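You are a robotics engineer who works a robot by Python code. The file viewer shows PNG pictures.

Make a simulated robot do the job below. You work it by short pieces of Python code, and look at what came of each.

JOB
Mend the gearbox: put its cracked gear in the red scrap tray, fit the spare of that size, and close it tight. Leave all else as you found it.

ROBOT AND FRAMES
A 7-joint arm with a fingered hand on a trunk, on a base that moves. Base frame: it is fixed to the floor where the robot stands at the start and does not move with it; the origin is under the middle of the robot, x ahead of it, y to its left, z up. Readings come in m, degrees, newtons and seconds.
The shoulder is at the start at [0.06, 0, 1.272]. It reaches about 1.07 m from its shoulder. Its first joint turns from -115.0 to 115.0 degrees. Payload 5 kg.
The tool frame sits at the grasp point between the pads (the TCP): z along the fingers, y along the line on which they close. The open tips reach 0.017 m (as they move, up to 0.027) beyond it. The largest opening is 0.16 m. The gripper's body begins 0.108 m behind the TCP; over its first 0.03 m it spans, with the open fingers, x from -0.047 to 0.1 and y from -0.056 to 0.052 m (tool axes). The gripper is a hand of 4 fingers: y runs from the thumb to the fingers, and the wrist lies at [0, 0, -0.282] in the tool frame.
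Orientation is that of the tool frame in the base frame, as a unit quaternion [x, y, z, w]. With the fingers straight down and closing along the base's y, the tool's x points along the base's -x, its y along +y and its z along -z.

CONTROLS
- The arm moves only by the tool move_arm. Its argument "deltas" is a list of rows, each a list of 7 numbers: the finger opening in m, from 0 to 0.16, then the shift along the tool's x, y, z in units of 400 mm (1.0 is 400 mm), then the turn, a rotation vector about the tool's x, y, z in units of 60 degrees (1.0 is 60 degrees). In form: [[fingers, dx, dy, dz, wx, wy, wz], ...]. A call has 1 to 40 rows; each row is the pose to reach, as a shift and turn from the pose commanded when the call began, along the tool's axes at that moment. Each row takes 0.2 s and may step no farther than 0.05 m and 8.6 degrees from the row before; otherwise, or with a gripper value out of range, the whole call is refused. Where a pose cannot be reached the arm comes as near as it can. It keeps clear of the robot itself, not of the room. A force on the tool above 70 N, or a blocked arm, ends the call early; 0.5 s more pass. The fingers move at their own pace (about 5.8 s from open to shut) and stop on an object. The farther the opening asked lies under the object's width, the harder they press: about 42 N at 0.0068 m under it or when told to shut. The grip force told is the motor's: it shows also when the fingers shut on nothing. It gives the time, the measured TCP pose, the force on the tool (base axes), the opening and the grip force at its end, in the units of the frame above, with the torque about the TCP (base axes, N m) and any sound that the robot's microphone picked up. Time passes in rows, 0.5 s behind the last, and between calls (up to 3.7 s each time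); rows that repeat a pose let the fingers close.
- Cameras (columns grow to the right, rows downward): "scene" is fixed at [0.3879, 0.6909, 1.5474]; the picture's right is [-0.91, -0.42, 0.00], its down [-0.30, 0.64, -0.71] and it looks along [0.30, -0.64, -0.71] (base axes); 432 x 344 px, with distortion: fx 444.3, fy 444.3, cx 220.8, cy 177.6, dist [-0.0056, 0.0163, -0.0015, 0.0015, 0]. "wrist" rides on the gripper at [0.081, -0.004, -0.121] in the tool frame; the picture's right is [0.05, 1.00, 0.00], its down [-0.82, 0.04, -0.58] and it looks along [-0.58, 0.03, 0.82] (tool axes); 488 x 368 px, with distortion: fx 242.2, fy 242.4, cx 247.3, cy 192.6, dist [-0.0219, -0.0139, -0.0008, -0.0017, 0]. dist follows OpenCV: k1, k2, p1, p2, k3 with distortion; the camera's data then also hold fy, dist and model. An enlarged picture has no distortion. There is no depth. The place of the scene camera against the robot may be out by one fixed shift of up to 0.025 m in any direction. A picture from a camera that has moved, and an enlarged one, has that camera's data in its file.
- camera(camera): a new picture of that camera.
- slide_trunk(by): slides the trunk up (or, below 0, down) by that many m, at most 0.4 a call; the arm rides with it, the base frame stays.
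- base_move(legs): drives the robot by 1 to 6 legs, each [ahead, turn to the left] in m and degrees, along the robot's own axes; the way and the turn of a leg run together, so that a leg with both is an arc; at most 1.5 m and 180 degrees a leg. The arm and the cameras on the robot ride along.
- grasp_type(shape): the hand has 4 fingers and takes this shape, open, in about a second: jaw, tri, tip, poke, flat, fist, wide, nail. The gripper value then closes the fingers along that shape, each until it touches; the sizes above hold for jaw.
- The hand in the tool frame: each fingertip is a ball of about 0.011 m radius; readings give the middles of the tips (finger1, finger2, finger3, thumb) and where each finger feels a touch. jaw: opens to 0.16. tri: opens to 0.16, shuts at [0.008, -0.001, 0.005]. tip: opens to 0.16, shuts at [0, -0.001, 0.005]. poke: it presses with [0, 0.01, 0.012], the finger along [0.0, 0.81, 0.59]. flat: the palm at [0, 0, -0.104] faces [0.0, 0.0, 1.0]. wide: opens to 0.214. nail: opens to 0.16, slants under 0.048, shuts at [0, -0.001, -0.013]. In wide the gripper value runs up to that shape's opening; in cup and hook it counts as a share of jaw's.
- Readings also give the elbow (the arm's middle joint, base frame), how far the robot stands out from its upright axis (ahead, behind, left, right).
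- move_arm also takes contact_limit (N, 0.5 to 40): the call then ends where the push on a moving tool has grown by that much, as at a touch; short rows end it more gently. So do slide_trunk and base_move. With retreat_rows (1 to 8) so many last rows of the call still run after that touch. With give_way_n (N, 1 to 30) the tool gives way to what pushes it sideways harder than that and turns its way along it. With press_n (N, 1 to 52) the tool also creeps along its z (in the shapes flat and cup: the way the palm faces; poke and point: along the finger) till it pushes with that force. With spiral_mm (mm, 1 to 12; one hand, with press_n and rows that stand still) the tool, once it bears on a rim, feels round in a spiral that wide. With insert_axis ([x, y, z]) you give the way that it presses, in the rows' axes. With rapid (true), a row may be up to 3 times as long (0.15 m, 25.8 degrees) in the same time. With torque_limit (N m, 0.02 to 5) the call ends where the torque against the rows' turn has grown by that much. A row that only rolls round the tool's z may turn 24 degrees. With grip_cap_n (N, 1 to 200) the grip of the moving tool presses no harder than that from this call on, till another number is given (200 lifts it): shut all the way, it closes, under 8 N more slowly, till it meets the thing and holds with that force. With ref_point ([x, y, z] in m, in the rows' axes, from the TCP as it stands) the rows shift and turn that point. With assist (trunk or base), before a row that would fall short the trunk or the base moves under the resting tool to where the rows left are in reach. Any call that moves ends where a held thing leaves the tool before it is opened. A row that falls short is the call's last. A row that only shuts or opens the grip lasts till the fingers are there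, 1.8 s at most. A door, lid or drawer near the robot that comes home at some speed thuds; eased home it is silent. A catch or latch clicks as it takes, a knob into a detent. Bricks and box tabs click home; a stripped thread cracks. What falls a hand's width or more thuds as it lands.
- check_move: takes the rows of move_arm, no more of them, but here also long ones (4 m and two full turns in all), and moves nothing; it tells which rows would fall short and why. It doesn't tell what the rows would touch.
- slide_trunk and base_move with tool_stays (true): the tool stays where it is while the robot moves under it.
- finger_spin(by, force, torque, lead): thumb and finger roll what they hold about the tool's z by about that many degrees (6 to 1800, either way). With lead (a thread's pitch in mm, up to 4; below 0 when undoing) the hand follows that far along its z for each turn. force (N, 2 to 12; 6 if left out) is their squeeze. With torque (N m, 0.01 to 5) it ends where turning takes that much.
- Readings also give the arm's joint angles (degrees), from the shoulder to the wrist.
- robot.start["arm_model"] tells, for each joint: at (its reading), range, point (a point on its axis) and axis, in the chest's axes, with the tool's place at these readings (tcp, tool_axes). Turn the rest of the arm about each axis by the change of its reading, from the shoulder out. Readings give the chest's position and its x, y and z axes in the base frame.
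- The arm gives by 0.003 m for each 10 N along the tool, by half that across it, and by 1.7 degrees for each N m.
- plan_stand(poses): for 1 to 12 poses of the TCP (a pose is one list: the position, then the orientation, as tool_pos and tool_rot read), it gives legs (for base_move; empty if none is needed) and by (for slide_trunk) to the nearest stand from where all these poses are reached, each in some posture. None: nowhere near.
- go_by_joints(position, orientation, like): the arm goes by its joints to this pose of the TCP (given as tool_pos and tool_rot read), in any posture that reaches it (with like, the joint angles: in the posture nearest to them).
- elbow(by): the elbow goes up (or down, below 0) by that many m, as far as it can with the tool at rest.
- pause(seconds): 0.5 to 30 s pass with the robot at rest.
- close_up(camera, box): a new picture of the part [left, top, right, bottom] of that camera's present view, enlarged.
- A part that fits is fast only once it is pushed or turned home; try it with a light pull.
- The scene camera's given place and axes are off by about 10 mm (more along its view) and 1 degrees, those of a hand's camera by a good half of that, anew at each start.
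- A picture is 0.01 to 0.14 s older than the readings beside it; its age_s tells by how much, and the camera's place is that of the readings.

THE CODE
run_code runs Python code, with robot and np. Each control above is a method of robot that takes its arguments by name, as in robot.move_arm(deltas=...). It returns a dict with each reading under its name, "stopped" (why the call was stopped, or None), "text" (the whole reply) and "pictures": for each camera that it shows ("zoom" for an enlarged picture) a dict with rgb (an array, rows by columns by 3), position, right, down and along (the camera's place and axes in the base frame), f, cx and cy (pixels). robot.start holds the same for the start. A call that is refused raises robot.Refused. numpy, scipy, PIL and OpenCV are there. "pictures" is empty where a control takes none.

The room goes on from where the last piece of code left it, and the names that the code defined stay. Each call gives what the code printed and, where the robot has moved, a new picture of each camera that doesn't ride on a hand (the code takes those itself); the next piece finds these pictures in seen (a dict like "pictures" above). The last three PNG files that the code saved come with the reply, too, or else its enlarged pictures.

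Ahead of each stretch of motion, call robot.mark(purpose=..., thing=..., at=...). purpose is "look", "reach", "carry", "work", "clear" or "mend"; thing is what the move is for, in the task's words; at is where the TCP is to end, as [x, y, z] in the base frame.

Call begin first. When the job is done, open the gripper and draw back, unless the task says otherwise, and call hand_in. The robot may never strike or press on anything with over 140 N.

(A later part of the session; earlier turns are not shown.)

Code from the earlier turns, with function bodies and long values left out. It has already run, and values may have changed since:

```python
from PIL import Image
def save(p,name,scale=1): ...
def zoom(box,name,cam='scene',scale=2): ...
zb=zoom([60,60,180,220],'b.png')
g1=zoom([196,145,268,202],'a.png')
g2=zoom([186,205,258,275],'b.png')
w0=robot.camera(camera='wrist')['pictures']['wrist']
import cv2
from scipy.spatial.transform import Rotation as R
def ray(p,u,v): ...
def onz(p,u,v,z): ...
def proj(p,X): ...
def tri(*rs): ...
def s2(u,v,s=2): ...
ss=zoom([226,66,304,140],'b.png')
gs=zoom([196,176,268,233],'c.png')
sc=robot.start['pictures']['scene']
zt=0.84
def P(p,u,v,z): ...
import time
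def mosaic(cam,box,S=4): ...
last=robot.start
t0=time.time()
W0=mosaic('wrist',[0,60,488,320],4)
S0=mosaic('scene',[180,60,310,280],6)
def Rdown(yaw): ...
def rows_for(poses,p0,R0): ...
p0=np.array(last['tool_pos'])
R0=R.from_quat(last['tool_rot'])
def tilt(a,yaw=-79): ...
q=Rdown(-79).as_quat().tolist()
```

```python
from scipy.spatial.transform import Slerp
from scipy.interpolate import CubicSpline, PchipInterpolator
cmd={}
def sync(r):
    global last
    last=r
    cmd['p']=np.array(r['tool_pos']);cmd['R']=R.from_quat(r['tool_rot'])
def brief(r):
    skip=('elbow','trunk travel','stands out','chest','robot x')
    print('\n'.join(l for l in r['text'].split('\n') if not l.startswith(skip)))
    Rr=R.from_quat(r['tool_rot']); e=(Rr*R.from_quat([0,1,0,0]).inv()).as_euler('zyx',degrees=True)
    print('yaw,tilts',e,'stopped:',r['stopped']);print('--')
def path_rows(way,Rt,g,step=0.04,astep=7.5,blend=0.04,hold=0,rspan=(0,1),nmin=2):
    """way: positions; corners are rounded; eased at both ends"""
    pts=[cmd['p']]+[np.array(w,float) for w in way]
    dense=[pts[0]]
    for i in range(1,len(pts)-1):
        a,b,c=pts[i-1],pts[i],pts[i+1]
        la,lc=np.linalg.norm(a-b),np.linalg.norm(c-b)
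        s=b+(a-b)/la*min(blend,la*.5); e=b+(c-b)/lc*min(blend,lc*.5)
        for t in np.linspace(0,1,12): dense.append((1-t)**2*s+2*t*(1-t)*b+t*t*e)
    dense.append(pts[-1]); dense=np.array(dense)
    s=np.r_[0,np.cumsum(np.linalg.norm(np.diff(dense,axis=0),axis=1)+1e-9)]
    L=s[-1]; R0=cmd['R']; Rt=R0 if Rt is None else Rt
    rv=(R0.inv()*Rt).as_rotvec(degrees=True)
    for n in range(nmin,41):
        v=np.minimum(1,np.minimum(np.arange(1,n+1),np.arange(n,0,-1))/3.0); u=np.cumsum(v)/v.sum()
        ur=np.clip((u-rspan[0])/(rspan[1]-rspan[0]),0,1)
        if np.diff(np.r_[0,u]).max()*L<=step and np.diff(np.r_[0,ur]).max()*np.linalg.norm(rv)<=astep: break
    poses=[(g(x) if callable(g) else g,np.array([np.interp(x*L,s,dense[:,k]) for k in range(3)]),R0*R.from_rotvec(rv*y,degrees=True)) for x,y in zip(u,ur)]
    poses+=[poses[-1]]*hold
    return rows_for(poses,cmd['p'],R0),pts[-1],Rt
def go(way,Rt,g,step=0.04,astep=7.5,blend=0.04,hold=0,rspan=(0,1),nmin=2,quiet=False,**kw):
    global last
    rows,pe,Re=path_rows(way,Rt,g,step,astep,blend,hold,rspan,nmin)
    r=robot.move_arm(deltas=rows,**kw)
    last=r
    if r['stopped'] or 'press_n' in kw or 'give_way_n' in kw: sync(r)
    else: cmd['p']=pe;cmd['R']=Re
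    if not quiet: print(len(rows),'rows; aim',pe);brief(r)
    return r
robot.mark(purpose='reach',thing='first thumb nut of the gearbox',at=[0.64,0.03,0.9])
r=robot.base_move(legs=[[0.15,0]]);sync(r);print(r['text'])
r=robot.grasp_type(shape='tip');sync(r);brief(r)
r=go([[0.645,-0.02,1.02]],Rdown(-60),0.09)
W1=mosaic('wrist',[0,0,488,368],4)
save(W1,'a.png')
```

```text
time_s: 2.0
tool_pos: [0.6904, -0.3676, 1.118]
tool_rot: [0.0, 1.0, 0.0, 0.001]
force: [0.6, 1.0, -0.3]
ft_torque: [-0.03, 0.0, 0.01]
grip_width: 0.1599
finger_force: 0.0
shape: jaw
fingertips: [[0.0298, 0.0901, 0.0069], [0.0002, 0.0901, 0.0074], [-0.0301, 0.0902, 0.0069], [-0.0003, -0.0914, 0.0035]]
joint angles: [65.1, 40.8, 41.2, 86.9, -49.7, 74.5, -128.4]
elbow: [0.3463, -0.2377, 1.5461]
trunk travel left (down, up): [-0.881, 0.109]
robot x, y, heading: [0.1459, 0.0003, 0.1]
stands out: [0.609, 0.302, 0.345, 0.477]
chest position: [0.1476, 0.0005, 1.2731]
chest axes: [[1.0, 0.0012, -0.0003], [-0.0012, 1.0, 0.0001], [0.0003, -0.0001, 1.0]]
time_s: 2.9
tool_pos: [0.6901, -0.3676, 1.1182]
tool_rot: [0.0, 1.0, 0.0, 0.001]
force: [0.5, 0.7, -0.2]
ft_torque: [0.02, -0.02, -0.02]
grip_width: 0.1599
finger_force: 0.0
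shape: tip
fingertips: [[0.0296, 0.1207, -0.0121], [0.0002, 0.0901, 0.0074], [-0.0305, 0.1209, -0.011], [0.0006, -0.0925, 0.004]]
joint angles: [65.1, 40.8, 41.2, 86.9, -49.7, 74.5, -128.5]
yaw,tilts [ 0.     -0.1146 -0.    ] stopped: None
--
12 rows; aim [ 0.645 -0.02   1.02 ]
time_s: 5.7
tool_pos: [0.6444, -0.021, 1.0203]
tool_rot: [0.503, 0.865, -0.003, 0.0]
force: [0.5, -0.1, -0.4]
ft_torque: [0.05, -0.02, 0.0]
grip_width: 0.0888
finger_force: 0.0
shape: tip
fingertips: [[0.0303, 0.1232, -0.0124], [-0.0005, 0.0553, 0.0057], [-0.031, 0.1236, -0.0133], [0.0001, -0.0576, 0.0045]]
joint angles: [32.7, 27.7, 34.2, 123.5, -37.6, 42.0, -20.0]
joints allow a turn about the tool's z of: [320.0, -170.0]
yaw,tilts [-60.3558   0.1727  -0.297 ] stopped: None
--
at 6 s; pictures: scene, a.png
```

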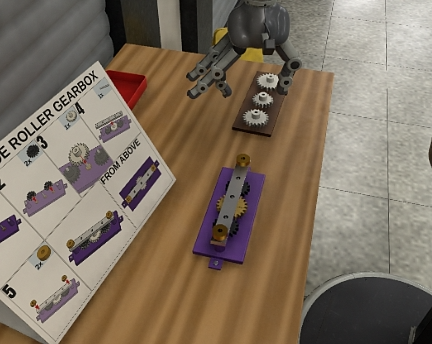

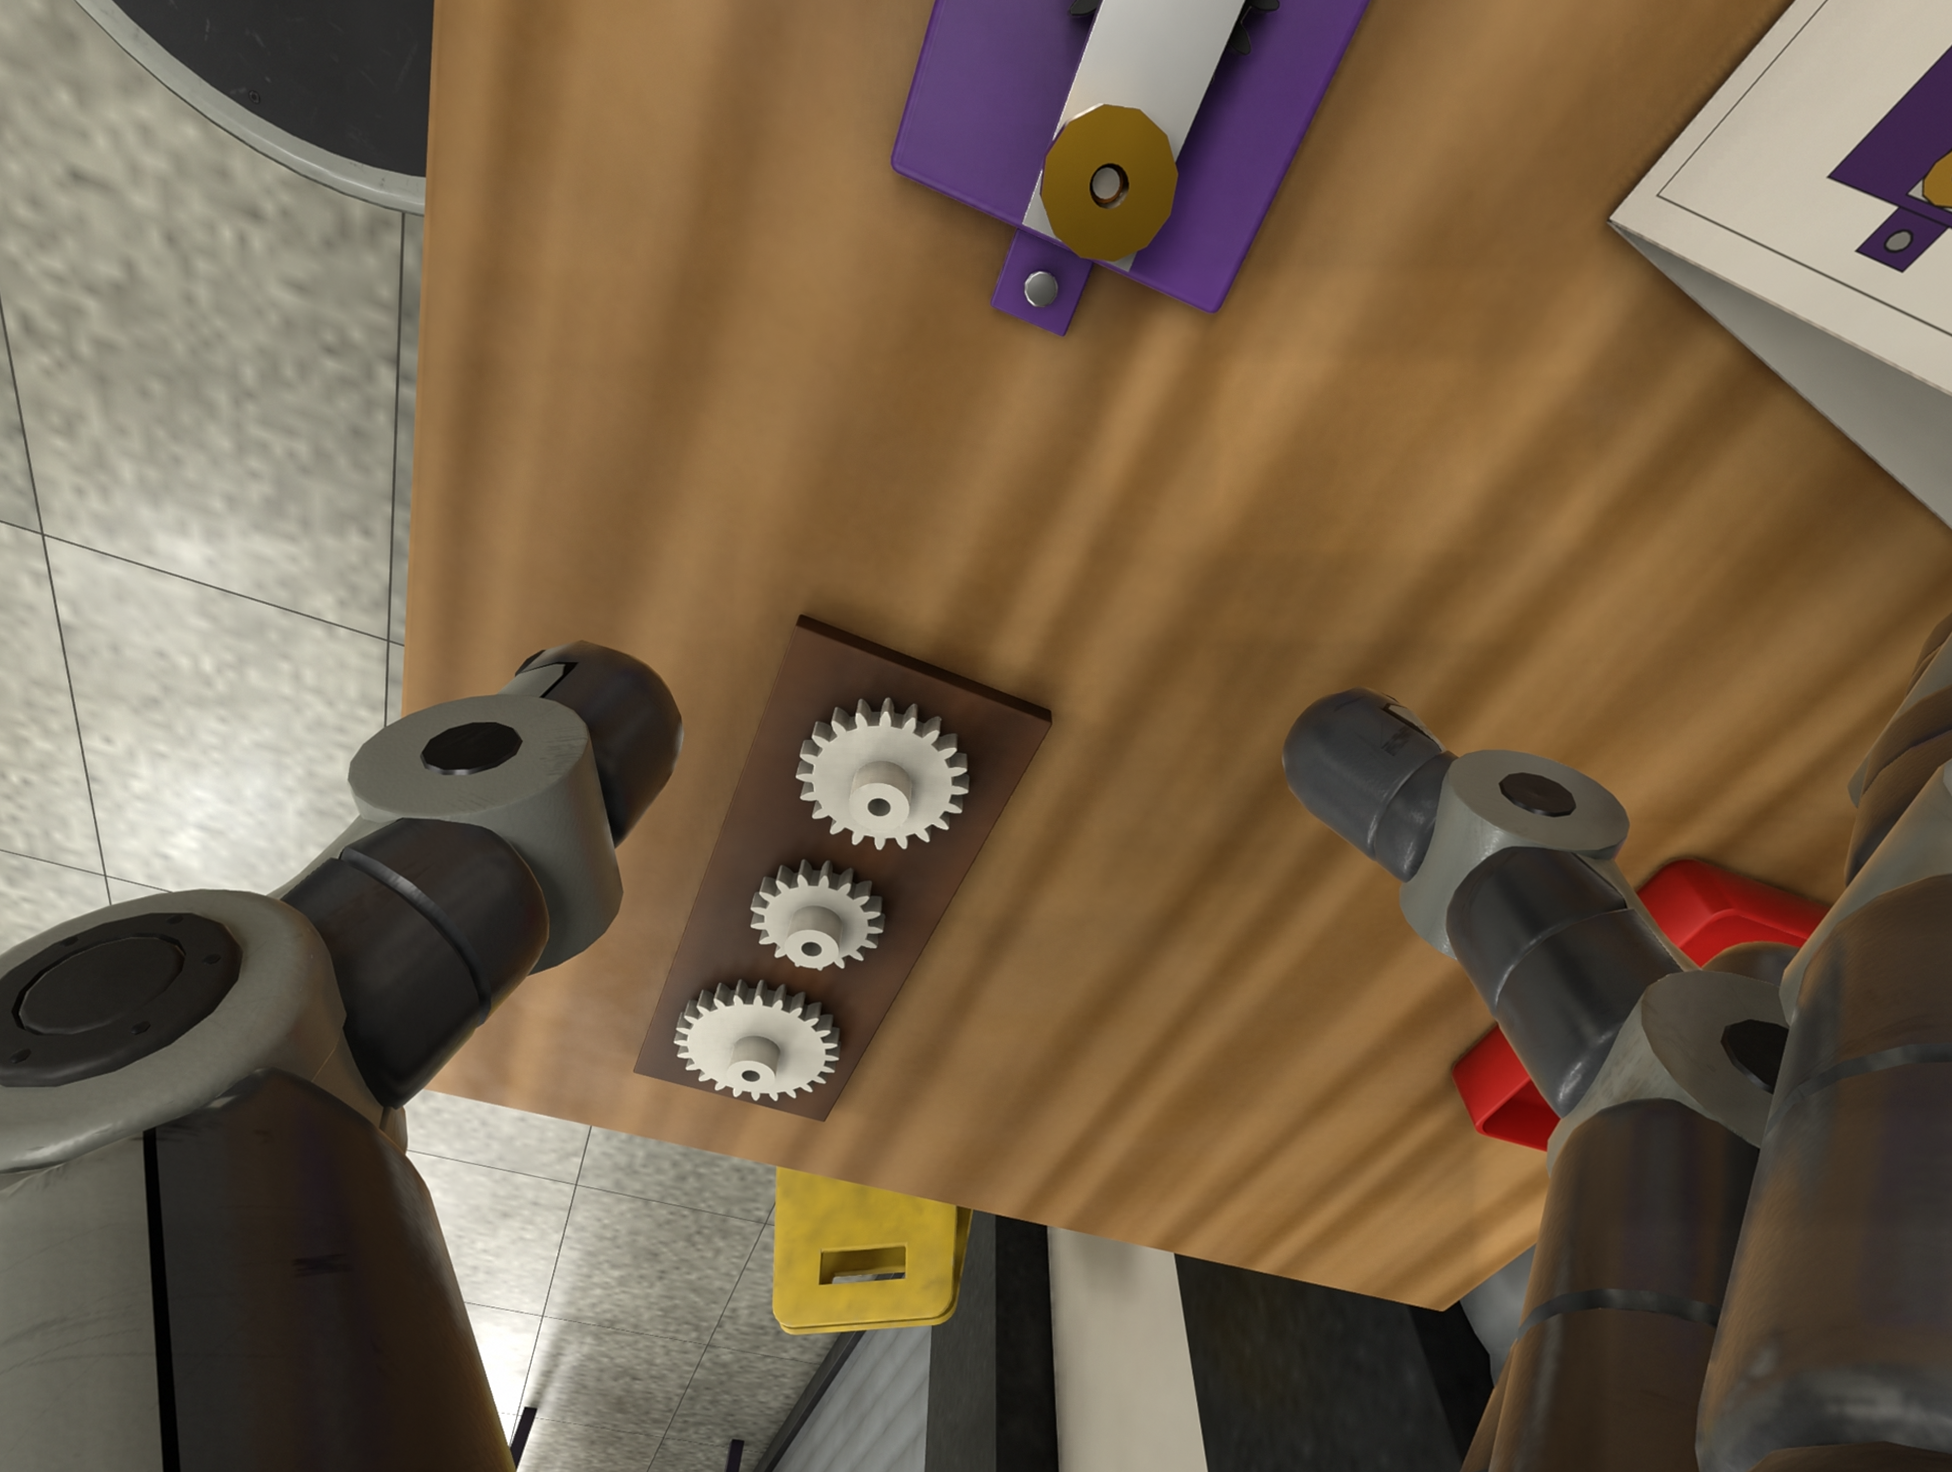

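```python
from scipy.optimize import least_squares
V={'W0':W0,'W1':W1,'S0':S0}
obs={'W0':{'L':(1064.5,496.5),'S':(1259,480.5),'M':(1437,465),'c1':(937,388),'c2':(961,559),'c3':(1494,515),'c4':(1536,334),'t2':(972,998)},
'W1':{'L':(750.5,1075.5),'S':(811,948),'M':(878,806.5),'c1':(633,1072),'c2':(824,1121),'c3':(1052,723),'c4':(797,625),'t2':(1444,1311),'nA':(1109.5,185.5)},
'S0':{'L':(542.5,98.5),'S':(499,207),'M':(456,313),'c1':(664,100),'c2':(462,66),'c3':(311,401),'c4':(545,447),'nA':(378,589.5),'nB':(239.5,1022.5)}}
same=[['L','S','M'],['c1','c2','c3','c4'],['nA','nB']]
cal={'wrist':np.zeros(6),'scene':np.zeros(6)}
def corr(p,c=None,e=None):
    c=cal[p['cam']] if c is None else c
    A=np.stack([p['right'],p['down'],p['along']],1)
    U,_,Vt=np.linalg.svd(A);A=U@Vt
    pos=np.array(p['position'])+A@c[:3]; A2=A@R.from_rotvec(c[3:]).as_matrix()
    if e is not None:
        Re=R.from_rotvec(e[3:]).as_matrix(); pos=p['tp']+Re@(pos-p['tp'])+e[:3];A2=Re@A2
    q=dict(p);q.update(position=pos,right=A2[:,0],down=A2[:,1],along=A2[:,2]);return q
def pj(p,X):
    X=np.atleast_2d(X)-p['position'];z=X@p['along']
    return np.stack([p['cx']+p['f']*(X@p['right'])/z,p['cy']+p['f']*(X@p['down'])/z],1)
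pts={}
toolobs=[]
def BA(extra=None):
    names=sorted({n for o in obs.values() for n in o})
    X0=[]
    for n in names:
        v=[k for k in obs if n in obs[k]][0]
        X0.append(pts.get(n,onz(V[v],*obs[v][n],.87)))
    wv=[k for k in obs if V[k]['cam']=='wrist']
    x0=np.r_[cal['wrist'],cal['scene'],np.zeros(6*len(wv)),np.ravel(X0)]
    def un(x): return {'wrist':x[:6],'scene':x[6:12]},dict(zip(wv,x[12:12+6*len(wv)].reshape(-1,6))),dict(zip(names,x[12+6*len(wv):].reshape(-1,3)))
    def res(x,show=False):
        c,e,X=un(x);out=[c['wrist'][:3]/.004,c['wrist'][3:]/.008,c['scene'][:3]/.018,c['scene'][3:]/.015]
        for k in wv: out+= [e[k][:3]/.0004,e[k][3:]/.0012]
        for k,o in obs.items():
            q=corr(V[k],c[V[k]['cam']],e.get(k))
            d=pj(q,np.array([X[n] for n in o]))-np.array(list(o.values()))
            if show: print(k,dict(zip(o,np.round(np.linalg.norm(d,axis=1),1).tolist())),'' if k not in e else e[k]*1000)
            out.append(d.ravel()/1.0)
        for g in same:
            z=np.array([X[n][2] for n in g if n in X]);out.append((z-z.mean())/.0002)
        if extra: out.append(extra(c,e,X))
        return np.concatenate(out)
    s=least_squares(res,x0,x_scale=.001);res(s.x,True)
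    c,e,X=un(s.x);sd=np.sqrt(np.diag(np.linalg.pinv(s.jac.T@s.jac)));cs,_,Xs=un(sd)
    cal.update(c);pts.update(X)
    for k in c: print(k,c[k]*1000,'+-',cs[k]*1000)
    for n in names: print(n,X[n],'+-',np.round(Xs[n]*1000,1))
    print('cost',s.cost)
BA()
```

```text
W0 {'L': 0.3, 'S': 0.4, 'M': 0.1, 'c1': 0.4, 'c2': 0.4, 'c3': 0.9, 'c4': 1.0, 't2': 0.5} [ 0.0012  0.0387  0.1869  0.1613 -0.7293  0.3254]
W1 {'L': 0.3, 'S': 0.3, 'M': 0.5, 'c1': 0.7, 'c2': 0.7, 'c3': 0.4, 'c4': 0.6, 't2': 0.3, 'nA': 0.0} [-0.0004 -0.0394 -0.1805  0.5731  0.5285 -0.3316]
S0 {'L': 0.1, 'S': 0.2, 'M': 0.5, 'c1': 0.2, 'c2': 0.3, 'c3': 0.5, 'c4': 0.6, 'nA': 0.1, 'nB': 0.0} 
wrist [ 1.778   3.276   1.5559 -0.3528  0.6424 -0.1035] +- [2.4373 3.3744 3.59   3.4056 3.5763 4.6158]
scene [  0.9157  10.6159   7.6672  -5.2947   2.9039 -10.4243] +- [6.5159 5.6953 9.427  3.9426 5.0278 5.4125]
L [ 0.7114 -0.3239  0.8622] +- [1.7 1.5 4.9]
M [ 0.6854 -0.1563  0.8622] +- [1.8 1.6 4.9]
S [ 0.6977 -0.2352  0.8621] +- [1.7 1.4 4.9]
c1 [ 0.6708 -0.3852  0.8378] +- [2.  1.9 5.1]
c2 [ 0.7685 -0.3704  0.8377] +- [1.5 1.5 5.1]
c3 [ 0.7275 -0.1045  0.8378] +- [1.7 1.6 5.1]
c4 [ 0.6301 -0.1199  0.8377] +- [2.3 1.9 5. ]
nA [0.6353 0.045  0.8938] +- [2.7 2.7 4.7]
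nB [0.5964 0.2402 0.8938] +- [3.6 4.  4.7]
t2 [ 1.2118 -0.3467  0.8267] +- [3.3 2.3 6.1]
cost 4.804616390711066
at 6 s; pictures: none, as the robot has not moved
```

```python
def tool2w(p,x): return p['tp']+R.from_quat(p['tq']).apply(x)
def sphere_outline(q,C,r,n=80):
    d=C-q['position'];D=np.linalg.norm(d);d=d/D
    a=np.cross(d,[0.3,0.2,1]);a/=np.linalg.norm(a);b=np.cross(d,a)
    rr=r*np.sqrt(1-(r/D)**2);c=C-d*r*r/D
    t=np.linspace(0,2*np.pi,n)
    return pj(q,c+rr*(np.outer(np.cos(t),a)+np.outer(np.sin(t),b)))
def circ(C,r,n=60):
    t=np.linspace(0,2*np.pi,n);return np.array(C)+r*np.stack([np.cos(t),np.sin(t),0*t],1)
def show(p,name,box=None,dots=(),scale=1):
    im=p['rgb'];l,t=0,0
    if box is not None: l,t,r_,b=[int(v) for v in box];im=im[t:b,l:r_]
    im=cv2.resize(im,None,fx=scale,fy=scale,interpolation=cv2.INTER_CUBIC).copy()
    cols=[(255,0,0),(0,255,0),(0,255,255),(255,255,0),(255,0,255),(0,128,255)]
    for i,d in enumerate(dots):
        for u,v in np.atleast_2d(d):
            cv2.circle(im,(int(round(((u-l+.5)*scale-.5)*16)),int(round(((v-t+.5)*scale-.5)*16))),20,cols[i%6],-1,cv2.LINE_AA,4)
    Image.fromarray(im).save(name)
YAW=-78.8
r=go([[0.6353,0.045,0.985],[0.6353,0.045,0.94]],Rdown(YAW),0.05,step=.03,hold=2)
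W2=mosaic('wrist',[60,20,420,340],4)
q=corr(W2)
show(W2,'a.png',dots=[sphere_outline(q,tool2w(W2,W2['tips'][1]),.011),sphere_outline(q,tool2w(W2,W2['tips'][3]),.013),pj(q,circ(pts['nA'],.015)),pj(q,np.array(list(pts.values())))])
```

```text
8 rows; aim [0.6353 0.045  0.94  ]
time_s: 7.4
tool_pos: [0.6342, 0.0457, 0.9386]
tool_rot: [0.636, 0.772, 0.0, 0.0]
force: [-0.4, 0.7, 0.6]
mean force: [0.06, -0.34, -0.11]
ft_torque: [0.02, 0.01, 0.0]
grip_width: 0.049
finger_force: 0.1
shape: tip
fingertips: [[0.0303, 0.1252, -0.0149], [-0.0001, 0.0346, 0.0063], [-0.0299, 0.1246, -0.0148], [0.0002, -0.0369, 0.0043]]
joint angles: [13.7, 36.1, 22.0, 124.4, -38.8, 28.9, 15.1]
joints allow a turn about the tool's z of: [260.0, -210.0]
yaw,tilts [-78.9657   0.      -0.    ] stopped: None
--
at 7 s; pictures: scene, a.png
```

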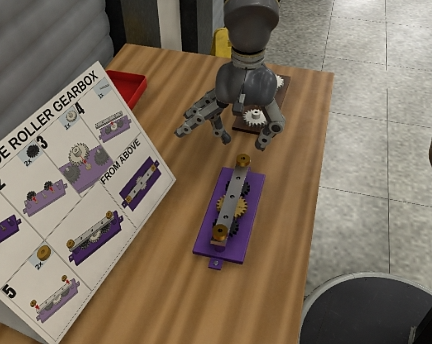

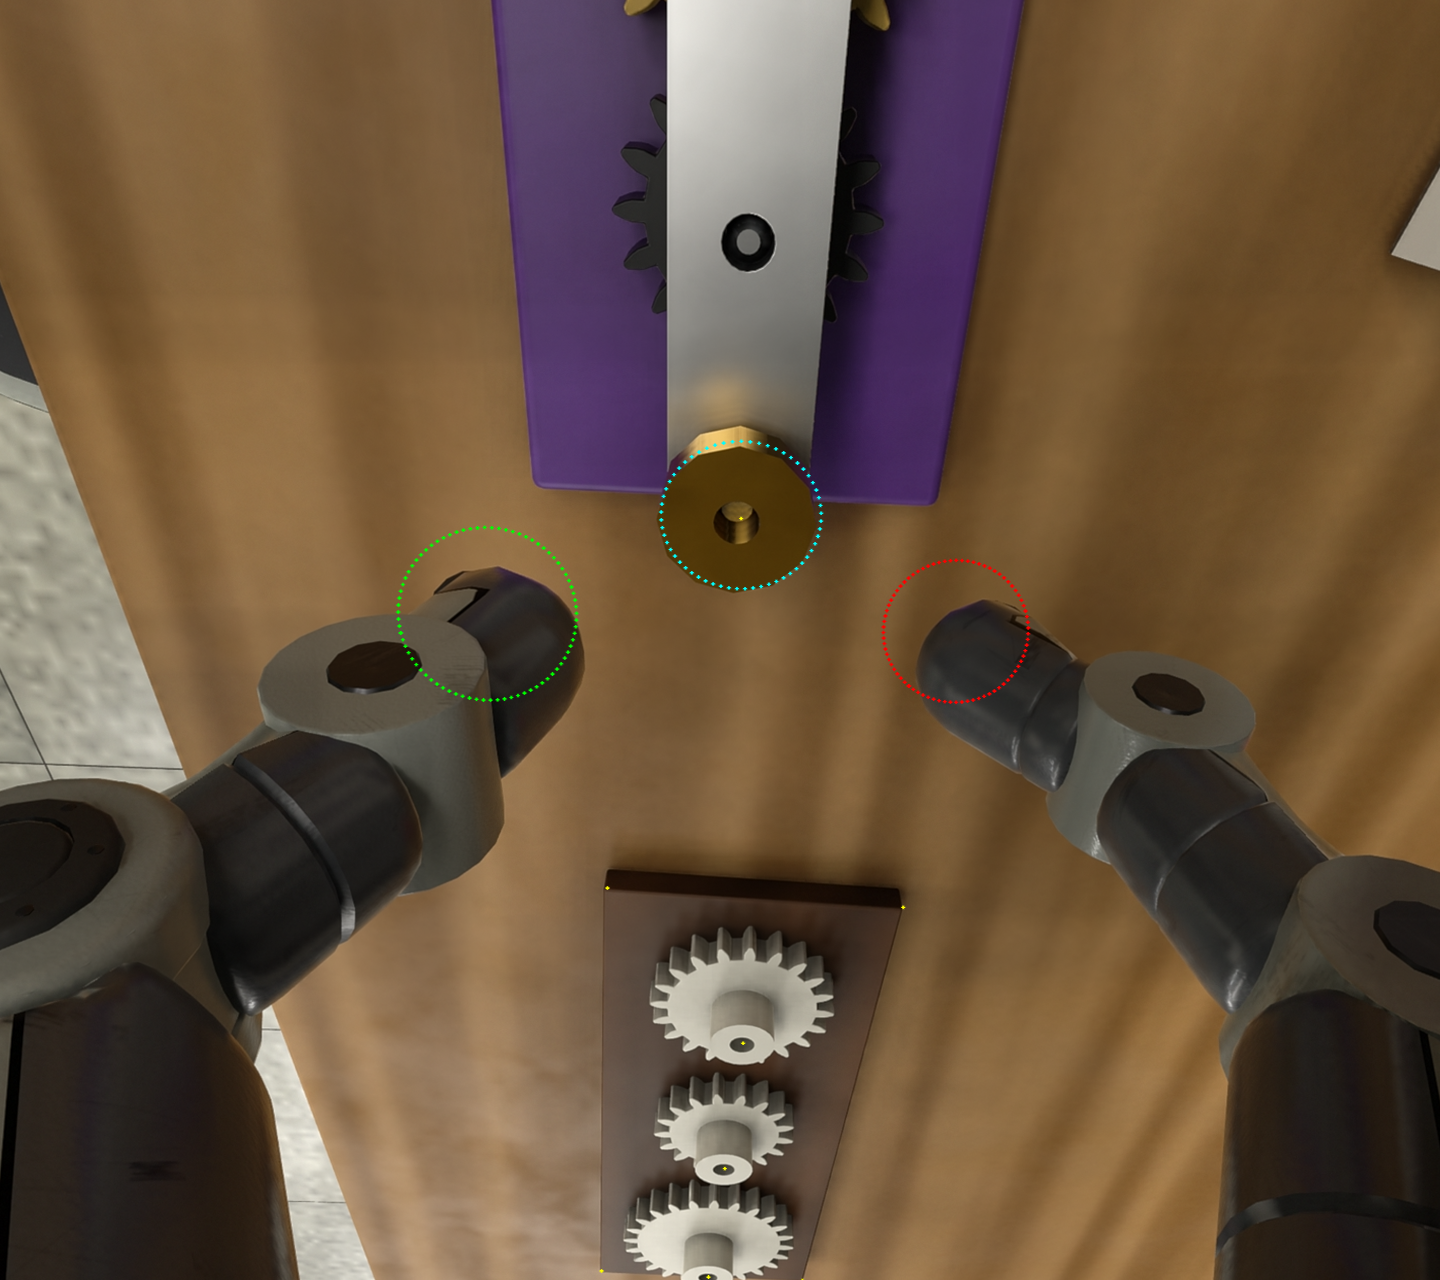

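```python
S2=mosaic('scene',[170,70,300,185],6)
V['W2']=W2
obs['W2']={'nA':(736.5,522.5),'M':(742,1044.5),'S':(724,1169.5),'c3':(901,907),'c4':(606,888),'h1':(748,241.5)}
obs['S0'].update(h1=(348.5,707.5),h2=(313,819.5),h3=(274.5,941))
same.append(['h1','h2','h3'])
BA()
q=corr(S2)
show(S2,'a.png',scale=2,dots=[sphere_outline(q,tool2w(S2,t),.011 if i<3 else .013,40) for i,t in enumerate(S2['tips'])])
q=corr(W0)
show(W0,'b.png',dots=[sphere_outline(q,tool2w(W0,t),.011 if i<3 else .013,60) for i,t in enumerate(W0['tips'])])
```

```text
W0 {'L': 0.4, 'S': 0.3, 'M': 0.1, 'c1': 0.5, 'c2': 0.4, 'c3': 0.6, 'c4': 1.1, 't2': 0.4} [ 0.0066  0.0816  0.2224  0.2401 -0.7611  0.5228]
W1 {'L': 0.3, 'S': 0.6, 'M': 0.7, 'c1': 0.9, 'c2': 0.5, 'c3': 0.6, 'c4': 0.5, 't2': 0.3, 'nA': 0.4} [-0.1031 -0.2211 -0.1819  0.467   0.621   0.0769]
S0 {'L': 0.1, 'S': 0.3, 'M': 0.4, 'c1': 0.2, 'c2': 0.3, 'c3': 0.9, 'c4': 0.8, 'nA': 0.4, 'nB': 0.0, 'h1': 0.1, 'h2': 0.0, 'h3': 0.0} 
W2 {'nA': 0.4, 'M': 0.5, 'S': 0.5, 'c3': 0.7, 'c4': 0.5, 'h1': 0.1} [ 0.0992  0.1392 -0.0353  0.077  -0.0504 -0.5444]
wrist [ 0.5913  2.6657  1.3762 -0.5401  1.9327 -1.945 ] +- [2.104  2.7142 3.339  2.6833 3.01   4.1075]
scene [  4.6539   9.5507   5.5366  -6.8268   0.5558 -12.6001] +- [5.5861 4.6135 7.3621 3.7108 4.4957 4.9688]
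L [ 0.711  -0.3244  0.8618] +- [1.1 1.4 4.3]
M [ 0.6847 -0.1568  0.8618] +- [1.2 1.3 4.3]
S [ 0.6972 -0.2357  0.8618] +- [1.1 1.3 4.3]
c1 [ 0.6706 -0.3859  0.8373] +- [1.3 1.7 4.4]
c2 [ 0.7684 -0.3708  0.8372] +- [1.1 1.3 4.4]
c3 [ 0.7266 -0.1047  0.8372] +- [1.1 1.1 4.4]
c4 [ 0.6292 -0.1204  0.8372] +- [1.5 1.5 4.4]
h1 [0.6245 0.0897 0.8794] +- [2.1 1.7 4.3]
h2 [0.6138 0.1426 0.8794] +- [2.4 2.  4.3]
h3 [0.6031 0.1954 0.8794] +- [2.6 2.2 4.3]
nA [0.6338 0.0447 0.894 ] +- [1.9 1.6 4.2]
nB [0.5942 0.24   0.894 ] +- [2.7 2.4 4.2]
t2 [ 1.2122 -0.346   0.8261] +- [2.7 2.  5.1]
cost 6.915687863867042
at 7 s; pictures: a.png, b.png
```

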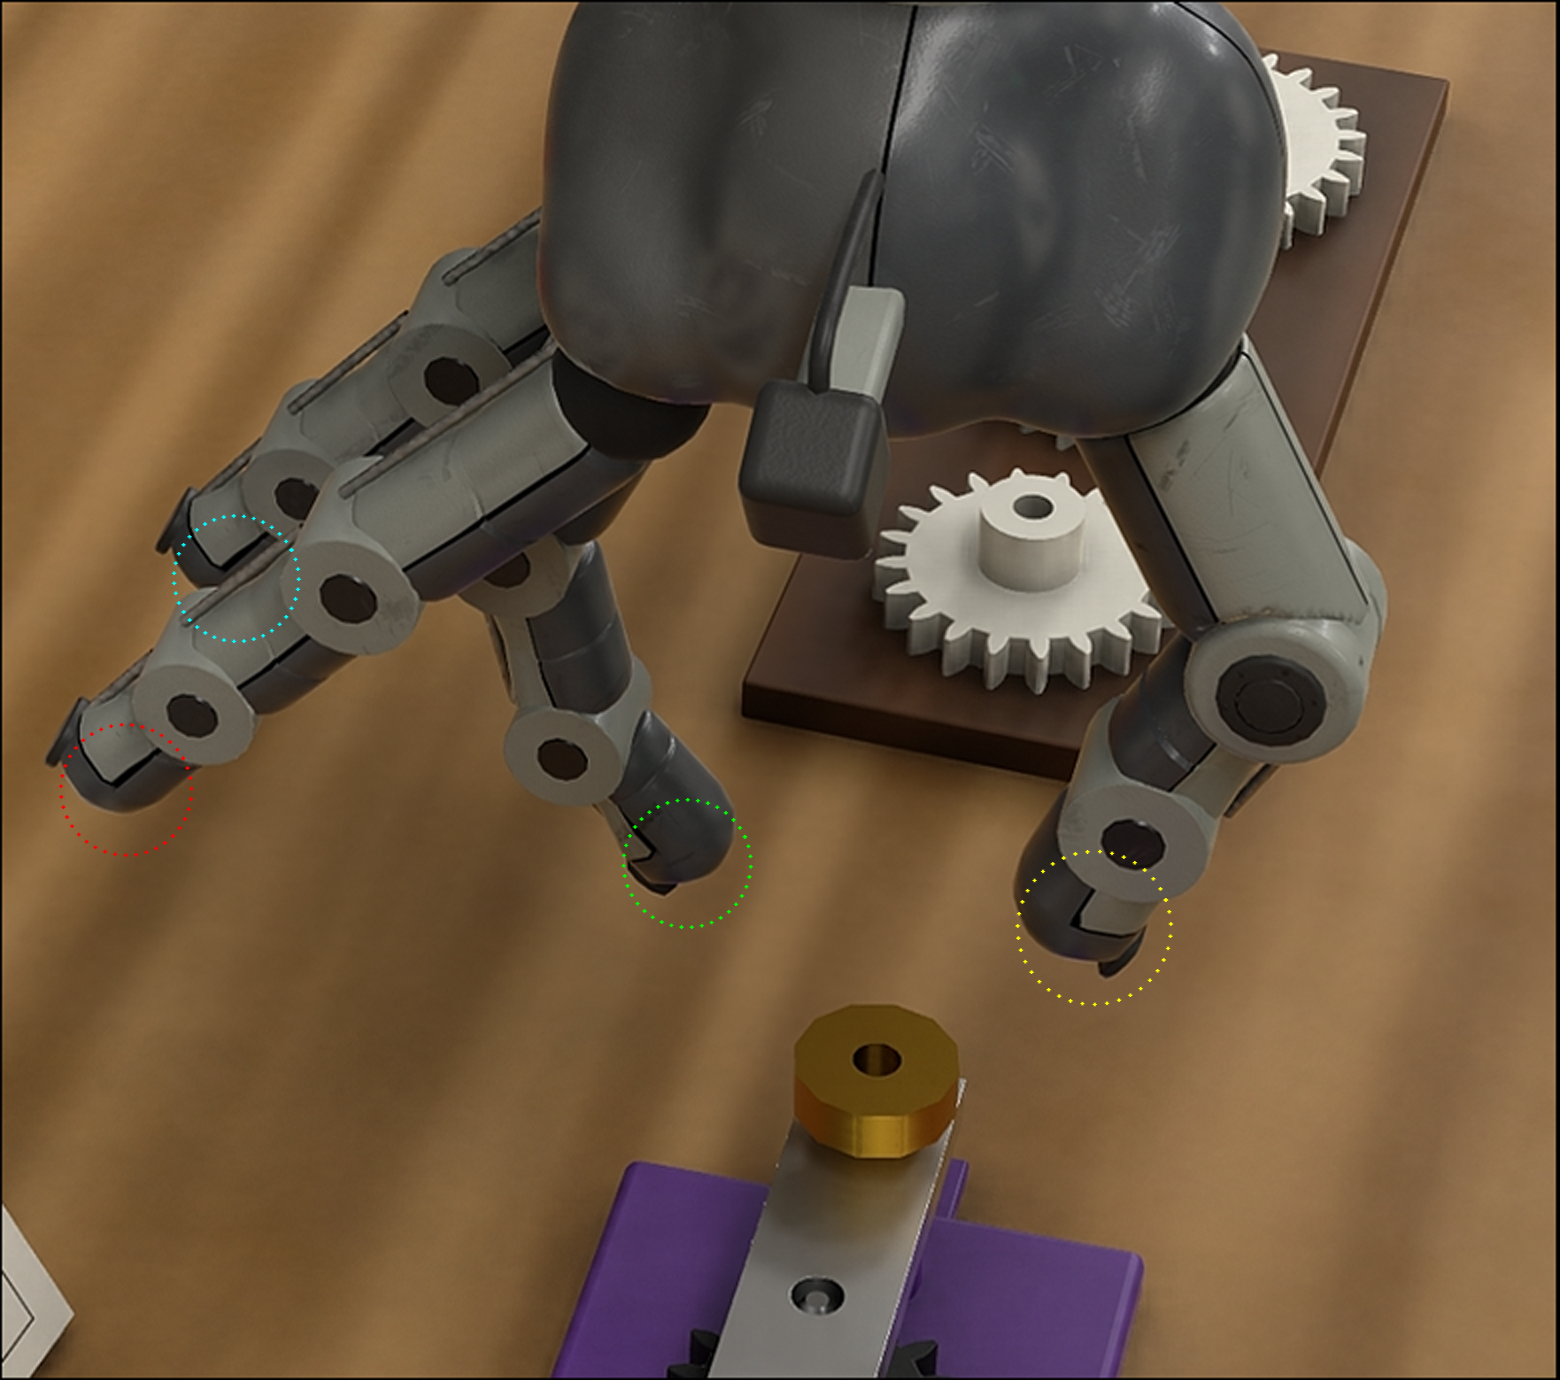

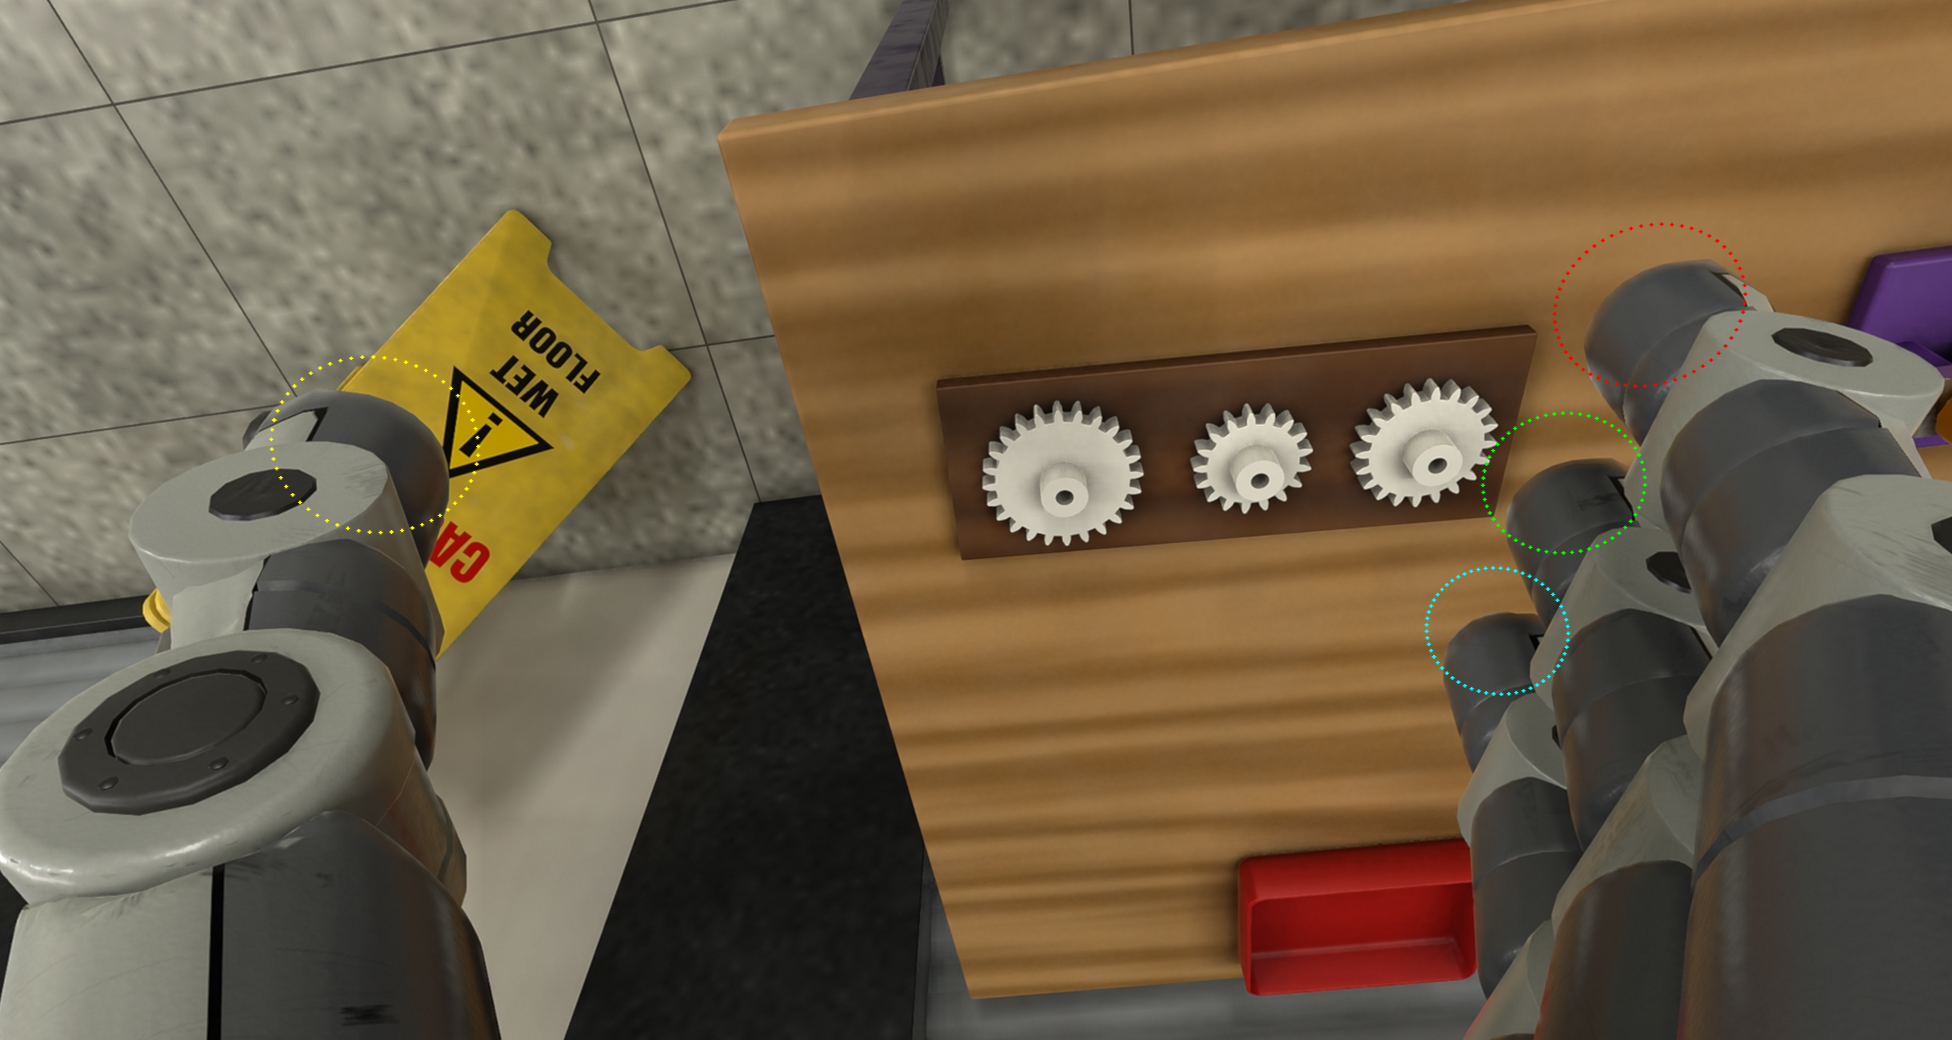

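```python
from scipy.ndimage import map_coordinates, gaussian_filter
def radial_edges(p,c,r0,r1,angs,chan=None):
    im=p['rgb'].astype(float)
    g=(im[...,0]-im[...,2]) if chan is None else chan(im)
    g=gaussian_filter(g,.8);out=[]
    rs=np.arange(r0,r1,.25)
    for a in np.radians(angs):
        u=c[0]+rs*np.cos(a);v=c[1]+rs*np.sin(a)
        d=np.gradient(map_coordinates(g,[v,u],order=3,prefilter=False));i=np.argmax(d)
        out.append((u[i],v[i]))
    return np.array(out)
V['S2']=S2
sil=[('W2',1,radial_edges(W2,(982,665),50,80,np.arange(150,265,12))),
('W2',3,radial_edges(W2,(505,650),60,95,np.arange(-85,25,12))),
('W1',1,radial_edges(W1,(1350,755),50,82,np.arange(150,265,12))),
('W1',3,radial_edges(W1,(600,722),62,98,np.arange(-85,25,12))),
('W0',0,radial_edges(W0,(1668,345),62,100,np.arange(160,275,12))),
('W0',1,radial_edges(W0,(1575,525),52,78,np.arange(160,275,12))),
('W0',2,radial_edges(W0,(1505,672),45,75,np.arange(170,275,12))),
('S2',1,radial_edges(S2,(338,413),20,38,np.arange(-20,85,12))),
('S2',3,radial_edges(S2,(540,446),24,44,np.arange(85,195,12))),
('S2',0,radial_edges(S2,(61,377),20,38,np.arange(60,155,12)))]
def silres(c,e,X,showr=False):
    D={0:[],1:[]}
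    for k,i,P_ in sil:
        q=corr(V[k],c[V[k]['cam']]);C=tool2w(V[k],V[k]['tips'][i])-q['position']
        d=np.outer((P_[:,0]-q['cx'])/q['f'],q['right'])+np.outer((P_[:,1]-q['cy'])/q['f'],q['down'])+q['along']
        d/=np.linalg.norm(d,axis=1)[:,None]
        dist=np.linalg.norm(np.cross(d,C),axis=1);D[int(i==3)].append(dist)
        if showr: print(k,i,np.round(dist*1000,1))
    a=np.concatenate(D[0]);b=np.concatenate(D[1])
    return np.r_[a-a.mean(),b-b.mean()]/.0007
BA(silres);silres(cal,None,None,True)
for k,n,box,s in (('W2','a.png',[380,400,1120,820],2),('S2','b.png',[0,220,700,620],2),('W0','c.png',[1400,200,1850,760],2)):
    q=corr(V[k])
    show(V[k],n,box=box,scale=s,dots=[np.vstack([P_ for kk,i,P_ in sil if kk==k]),np.vstack([sphere_outline(q,tool2w(V[k],t),.0105 if i<3 else .012,40) for i,t in enumerate(V[k]['tips'])])])
```

```text
W0 {'L': 0.4, 'S': 0.3, 'M': 0.2, 'c1': 0.4, 'c2': 0.4, 'c3': 0.8, 'c4': 1.2, 't2': 0.6} [ 0.1533  0.1098  0.3468  0.4722 -1.4147  0.3283]
W1 {'L': 0.4, 'S': 0.7, 'M': 0.7, 'c1': 1.0, 'c2': 0.5, 'c3': 0.4, 'c4': 0.6, 't2': 0.4, 'nA': 0.2} [ 0.0357 -0.2488 -0.1281  0.4643  0.5274 -0.1547]
S0 {'L': 0.1, 'S': 0.4, 'M': 0.3, 'c1': 0.3, 'c2': 0.2, 'c3': 1.2, 'c4': 0.7, 'nA': 0.3, 'nB': 0.0, 'h1': 0.1, 'h2': 0.0, 'h3': 0.0} 
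W2 {'nA': 0.2, 'M': 0.7, 'S': 0.7, 'c3': 0.6, 'c4': 0.4, 'h1': 0.0} [-0.3514  0.0084 -0.1607  0.4045  0.3101 -0.8656]
wrist [-1.1389 -2.4707  4.2844 -0.2117  3.8068 -4.1299] +- [0.4808 0.3896 0.5805 2.1102 1.9621 1.8247]
scene [  9.5208  16.1229   2.4941  -6.8267  -3.1188 -12.2452] +- [2.2268 2.2039 3.5422 2.5573 2.4459 2.926 ]
L [ 0.71   -0.3251  0.8546] +- [0.7 0.8 0.8]
M [ 0.6831 -0.1567  0.8547] +- [0.5 0.6 0.8]
S [ 0.6959 -0.236   0.8546] +- [0.6 0.7 0.8]
c1 [ 0.6695 -0.387   0.8299] +- [0.8 0.9 0.9]
c2 [ 0.7679 -0.3717  0.8299] +- [0.8 0.9 0.9]
c3 [ 0.7252 -0.1042  0.8299] +- [0.5 0.6 0.9]
c4 [ 0.6272 -0.1202  0.8298] +- [0.5 0.6 0.9]
h1 [0.6219 0.0915 0.8728] +- [0.5 0.5 0.9]
h2 [0.611  0.1446 0.8728] +- [0.7 0.9 1. ]
h3 [0.6001 0.1977 0.8728] +- [0.8 0.8 1. ]
nA [0.6314 0.046  0.8871] +- [0.5 0.4 0.7]
nB [0.5911 0.2423 0.8871] +- [0.8 0.8 0.8]
t2 [ 1.2142 -0.3455  0.8188] +- [2.4 1.5 2.2]
cost 45.891483915766074
W2 1 [9.1 8.9 8.9 8.7 8.7 8.8 8.9 9.3 9.6 9.9]
W2 3 [11.8 11.6 11.6 11.7 11.7 11.8 11.8 12.1 12.4 12.5]
W1 1 [ 9.3  9.5  9.9 10.2 10.4 10.7 11.  11.3 11.5 11.6]
W1 3 [12.5 12.1 11.8 11.7 11.5 11.2 11.1 11.2 11.3 11.2]
W0 0 [10.1  9.9 10.   9.9 10.1 10.1 10.1 10.2 10.3 10.5]
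W0 1 [10.9 10.5 10.3 10.   9.6  9.3  9.   8.9  8.8  8.9]
W0 2 [11.3 10.7 10.4 10.2  9.7  9.4  9.2  9.1  8.9]
S2 1 [10.   9.7  9.8  9.5  9.5  9.5  9.6  9.6  9.6]
S2 3 [12.1 11.9 12.  11.8 11.6 11.6 11.6 11.7 11.7 11.6]
S2 0 [10.1  9.9  9.9 10.  10.  10.   9.9  9.7]
at 7 s; pictures: a.png, b.png, c.png
```

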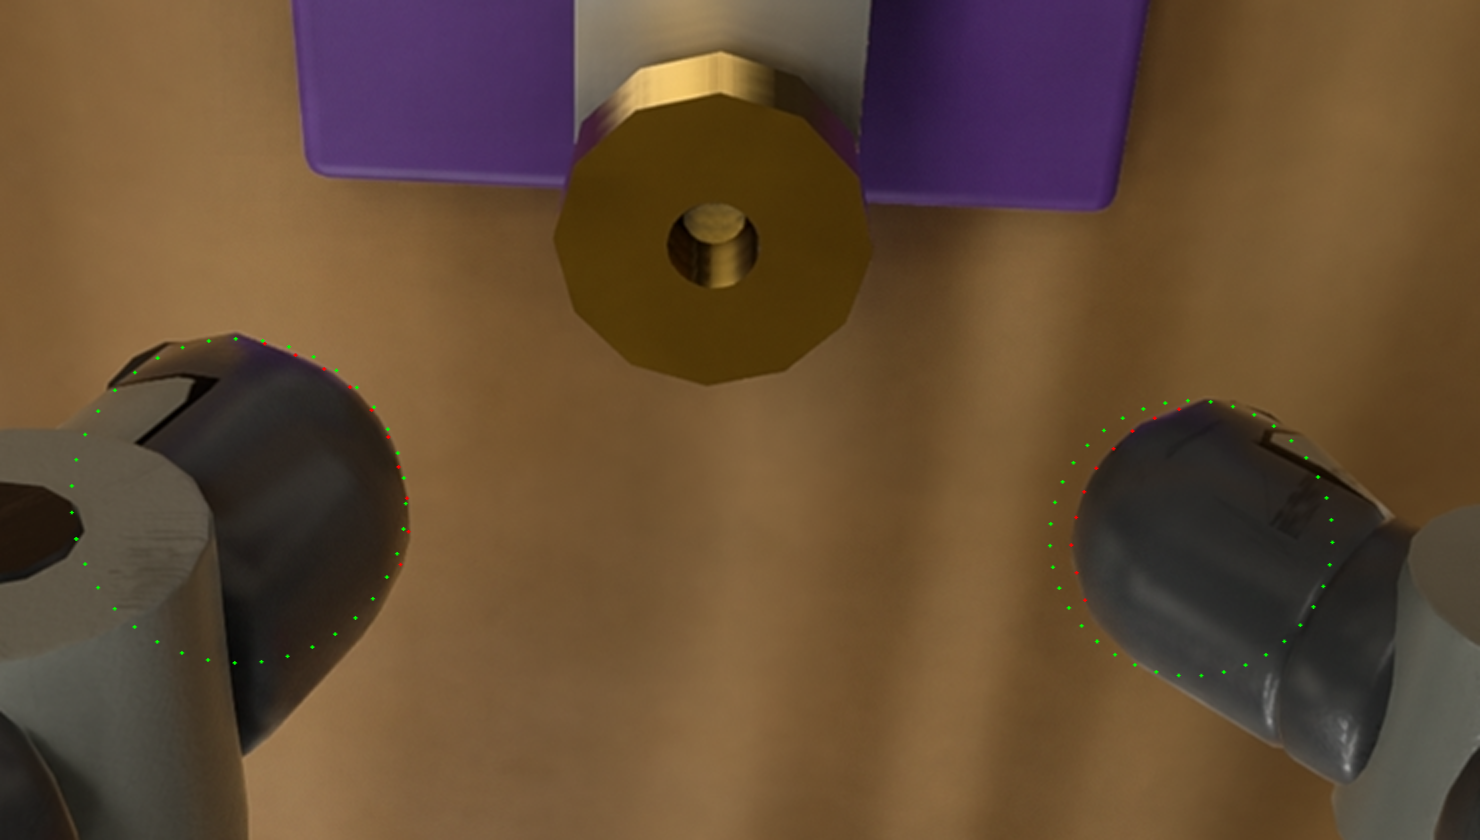

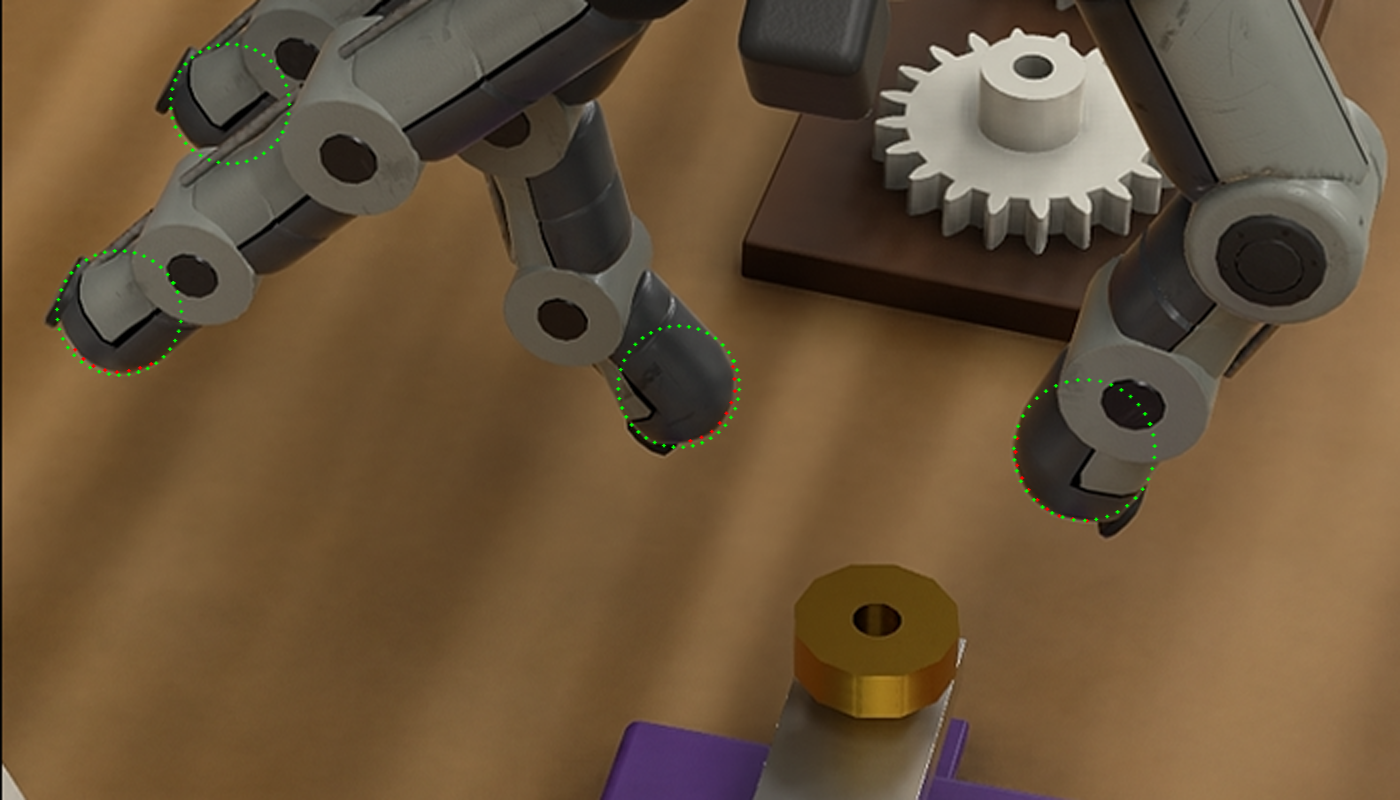

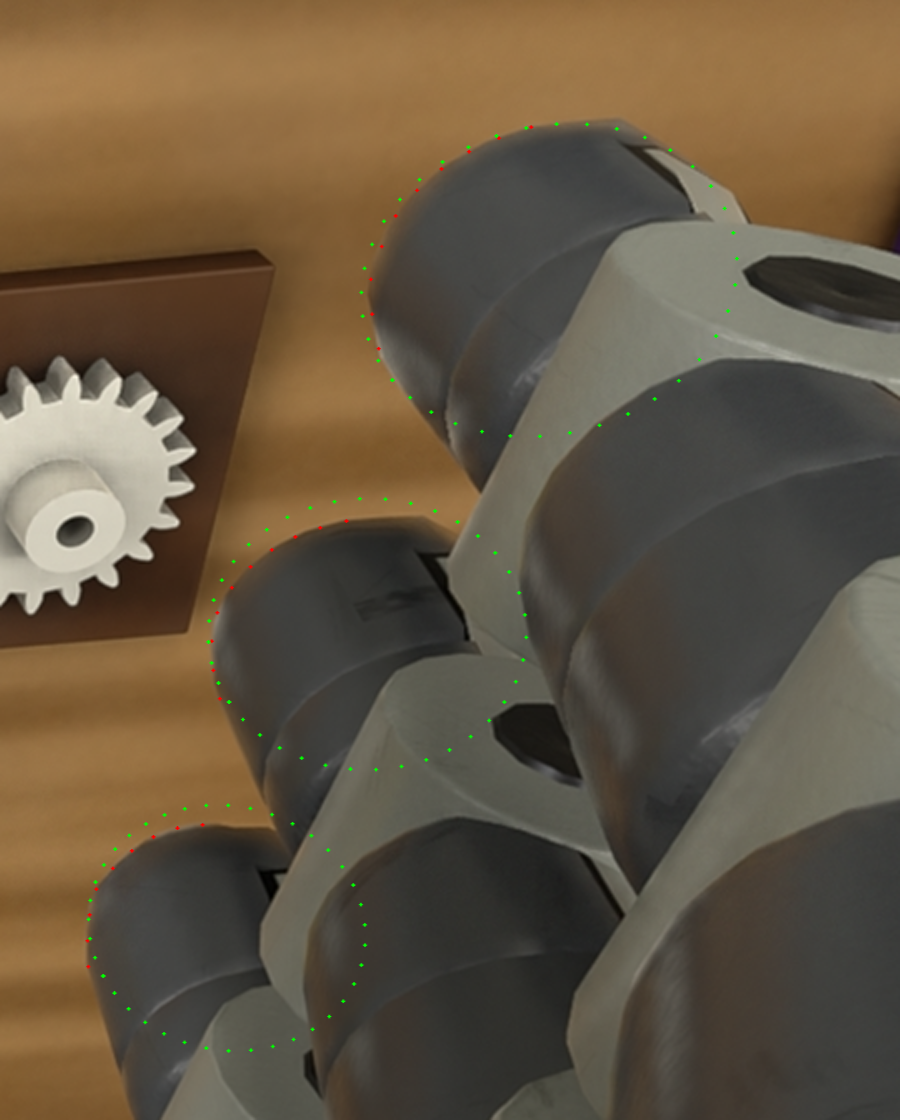

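```python
robot.mark(purpose='reach',thing='first thumb nut of the gearbox',at=[0.6314,0.046,0.888])
r=go([[0.6318,0.0457,0.8885]],Rdown(YAW),0.042,step=.015,hold=2)
W3=mosaic('wrist',[150,90,340,250],5)
q=corr(W3)
show(W3,'a.png',dots=[pj(q,circ(pts['nA'],.015)),pj(q,pts['nA']),pj(q,tool2w(W3,[0,0,W3['tp'][2]-pts['nA'][2]]))])
```

```text
8 rows; aim [0.6318 0.0457 0.8885]
time_s: 9.2
tool_pos: [0.6313, 0.0454, 0.8876]
tool_rot: [0.635, 0.773, 0.0, 0.0]
force: [0.7, -0.8, 0.5]
mean force: [0.25, -0.02, 0.05]
ft_torque: [-0.01, 0.02, -0.02]
grip_width: 0.0421
finger_force: 0.0
shape: tip
fingertips: [[0.0306, 0.1225, -0.0119], [0.0003, 0.0322, 0.0063], [-0.0299, 0.1246, -0.0148], [0.0002, -0.0343, 0.0038]]
joint angles: [8.4, 42.4, 16.0, 123.5, -41.0, 21.5, 21.1]
joints allow a turn about the tool's z of: [260.0, -210.0]
yaw,tilts [-78.8045   0.      -0.    ] stopped: None
--
at 9 s; pictures: scene, a.png
```

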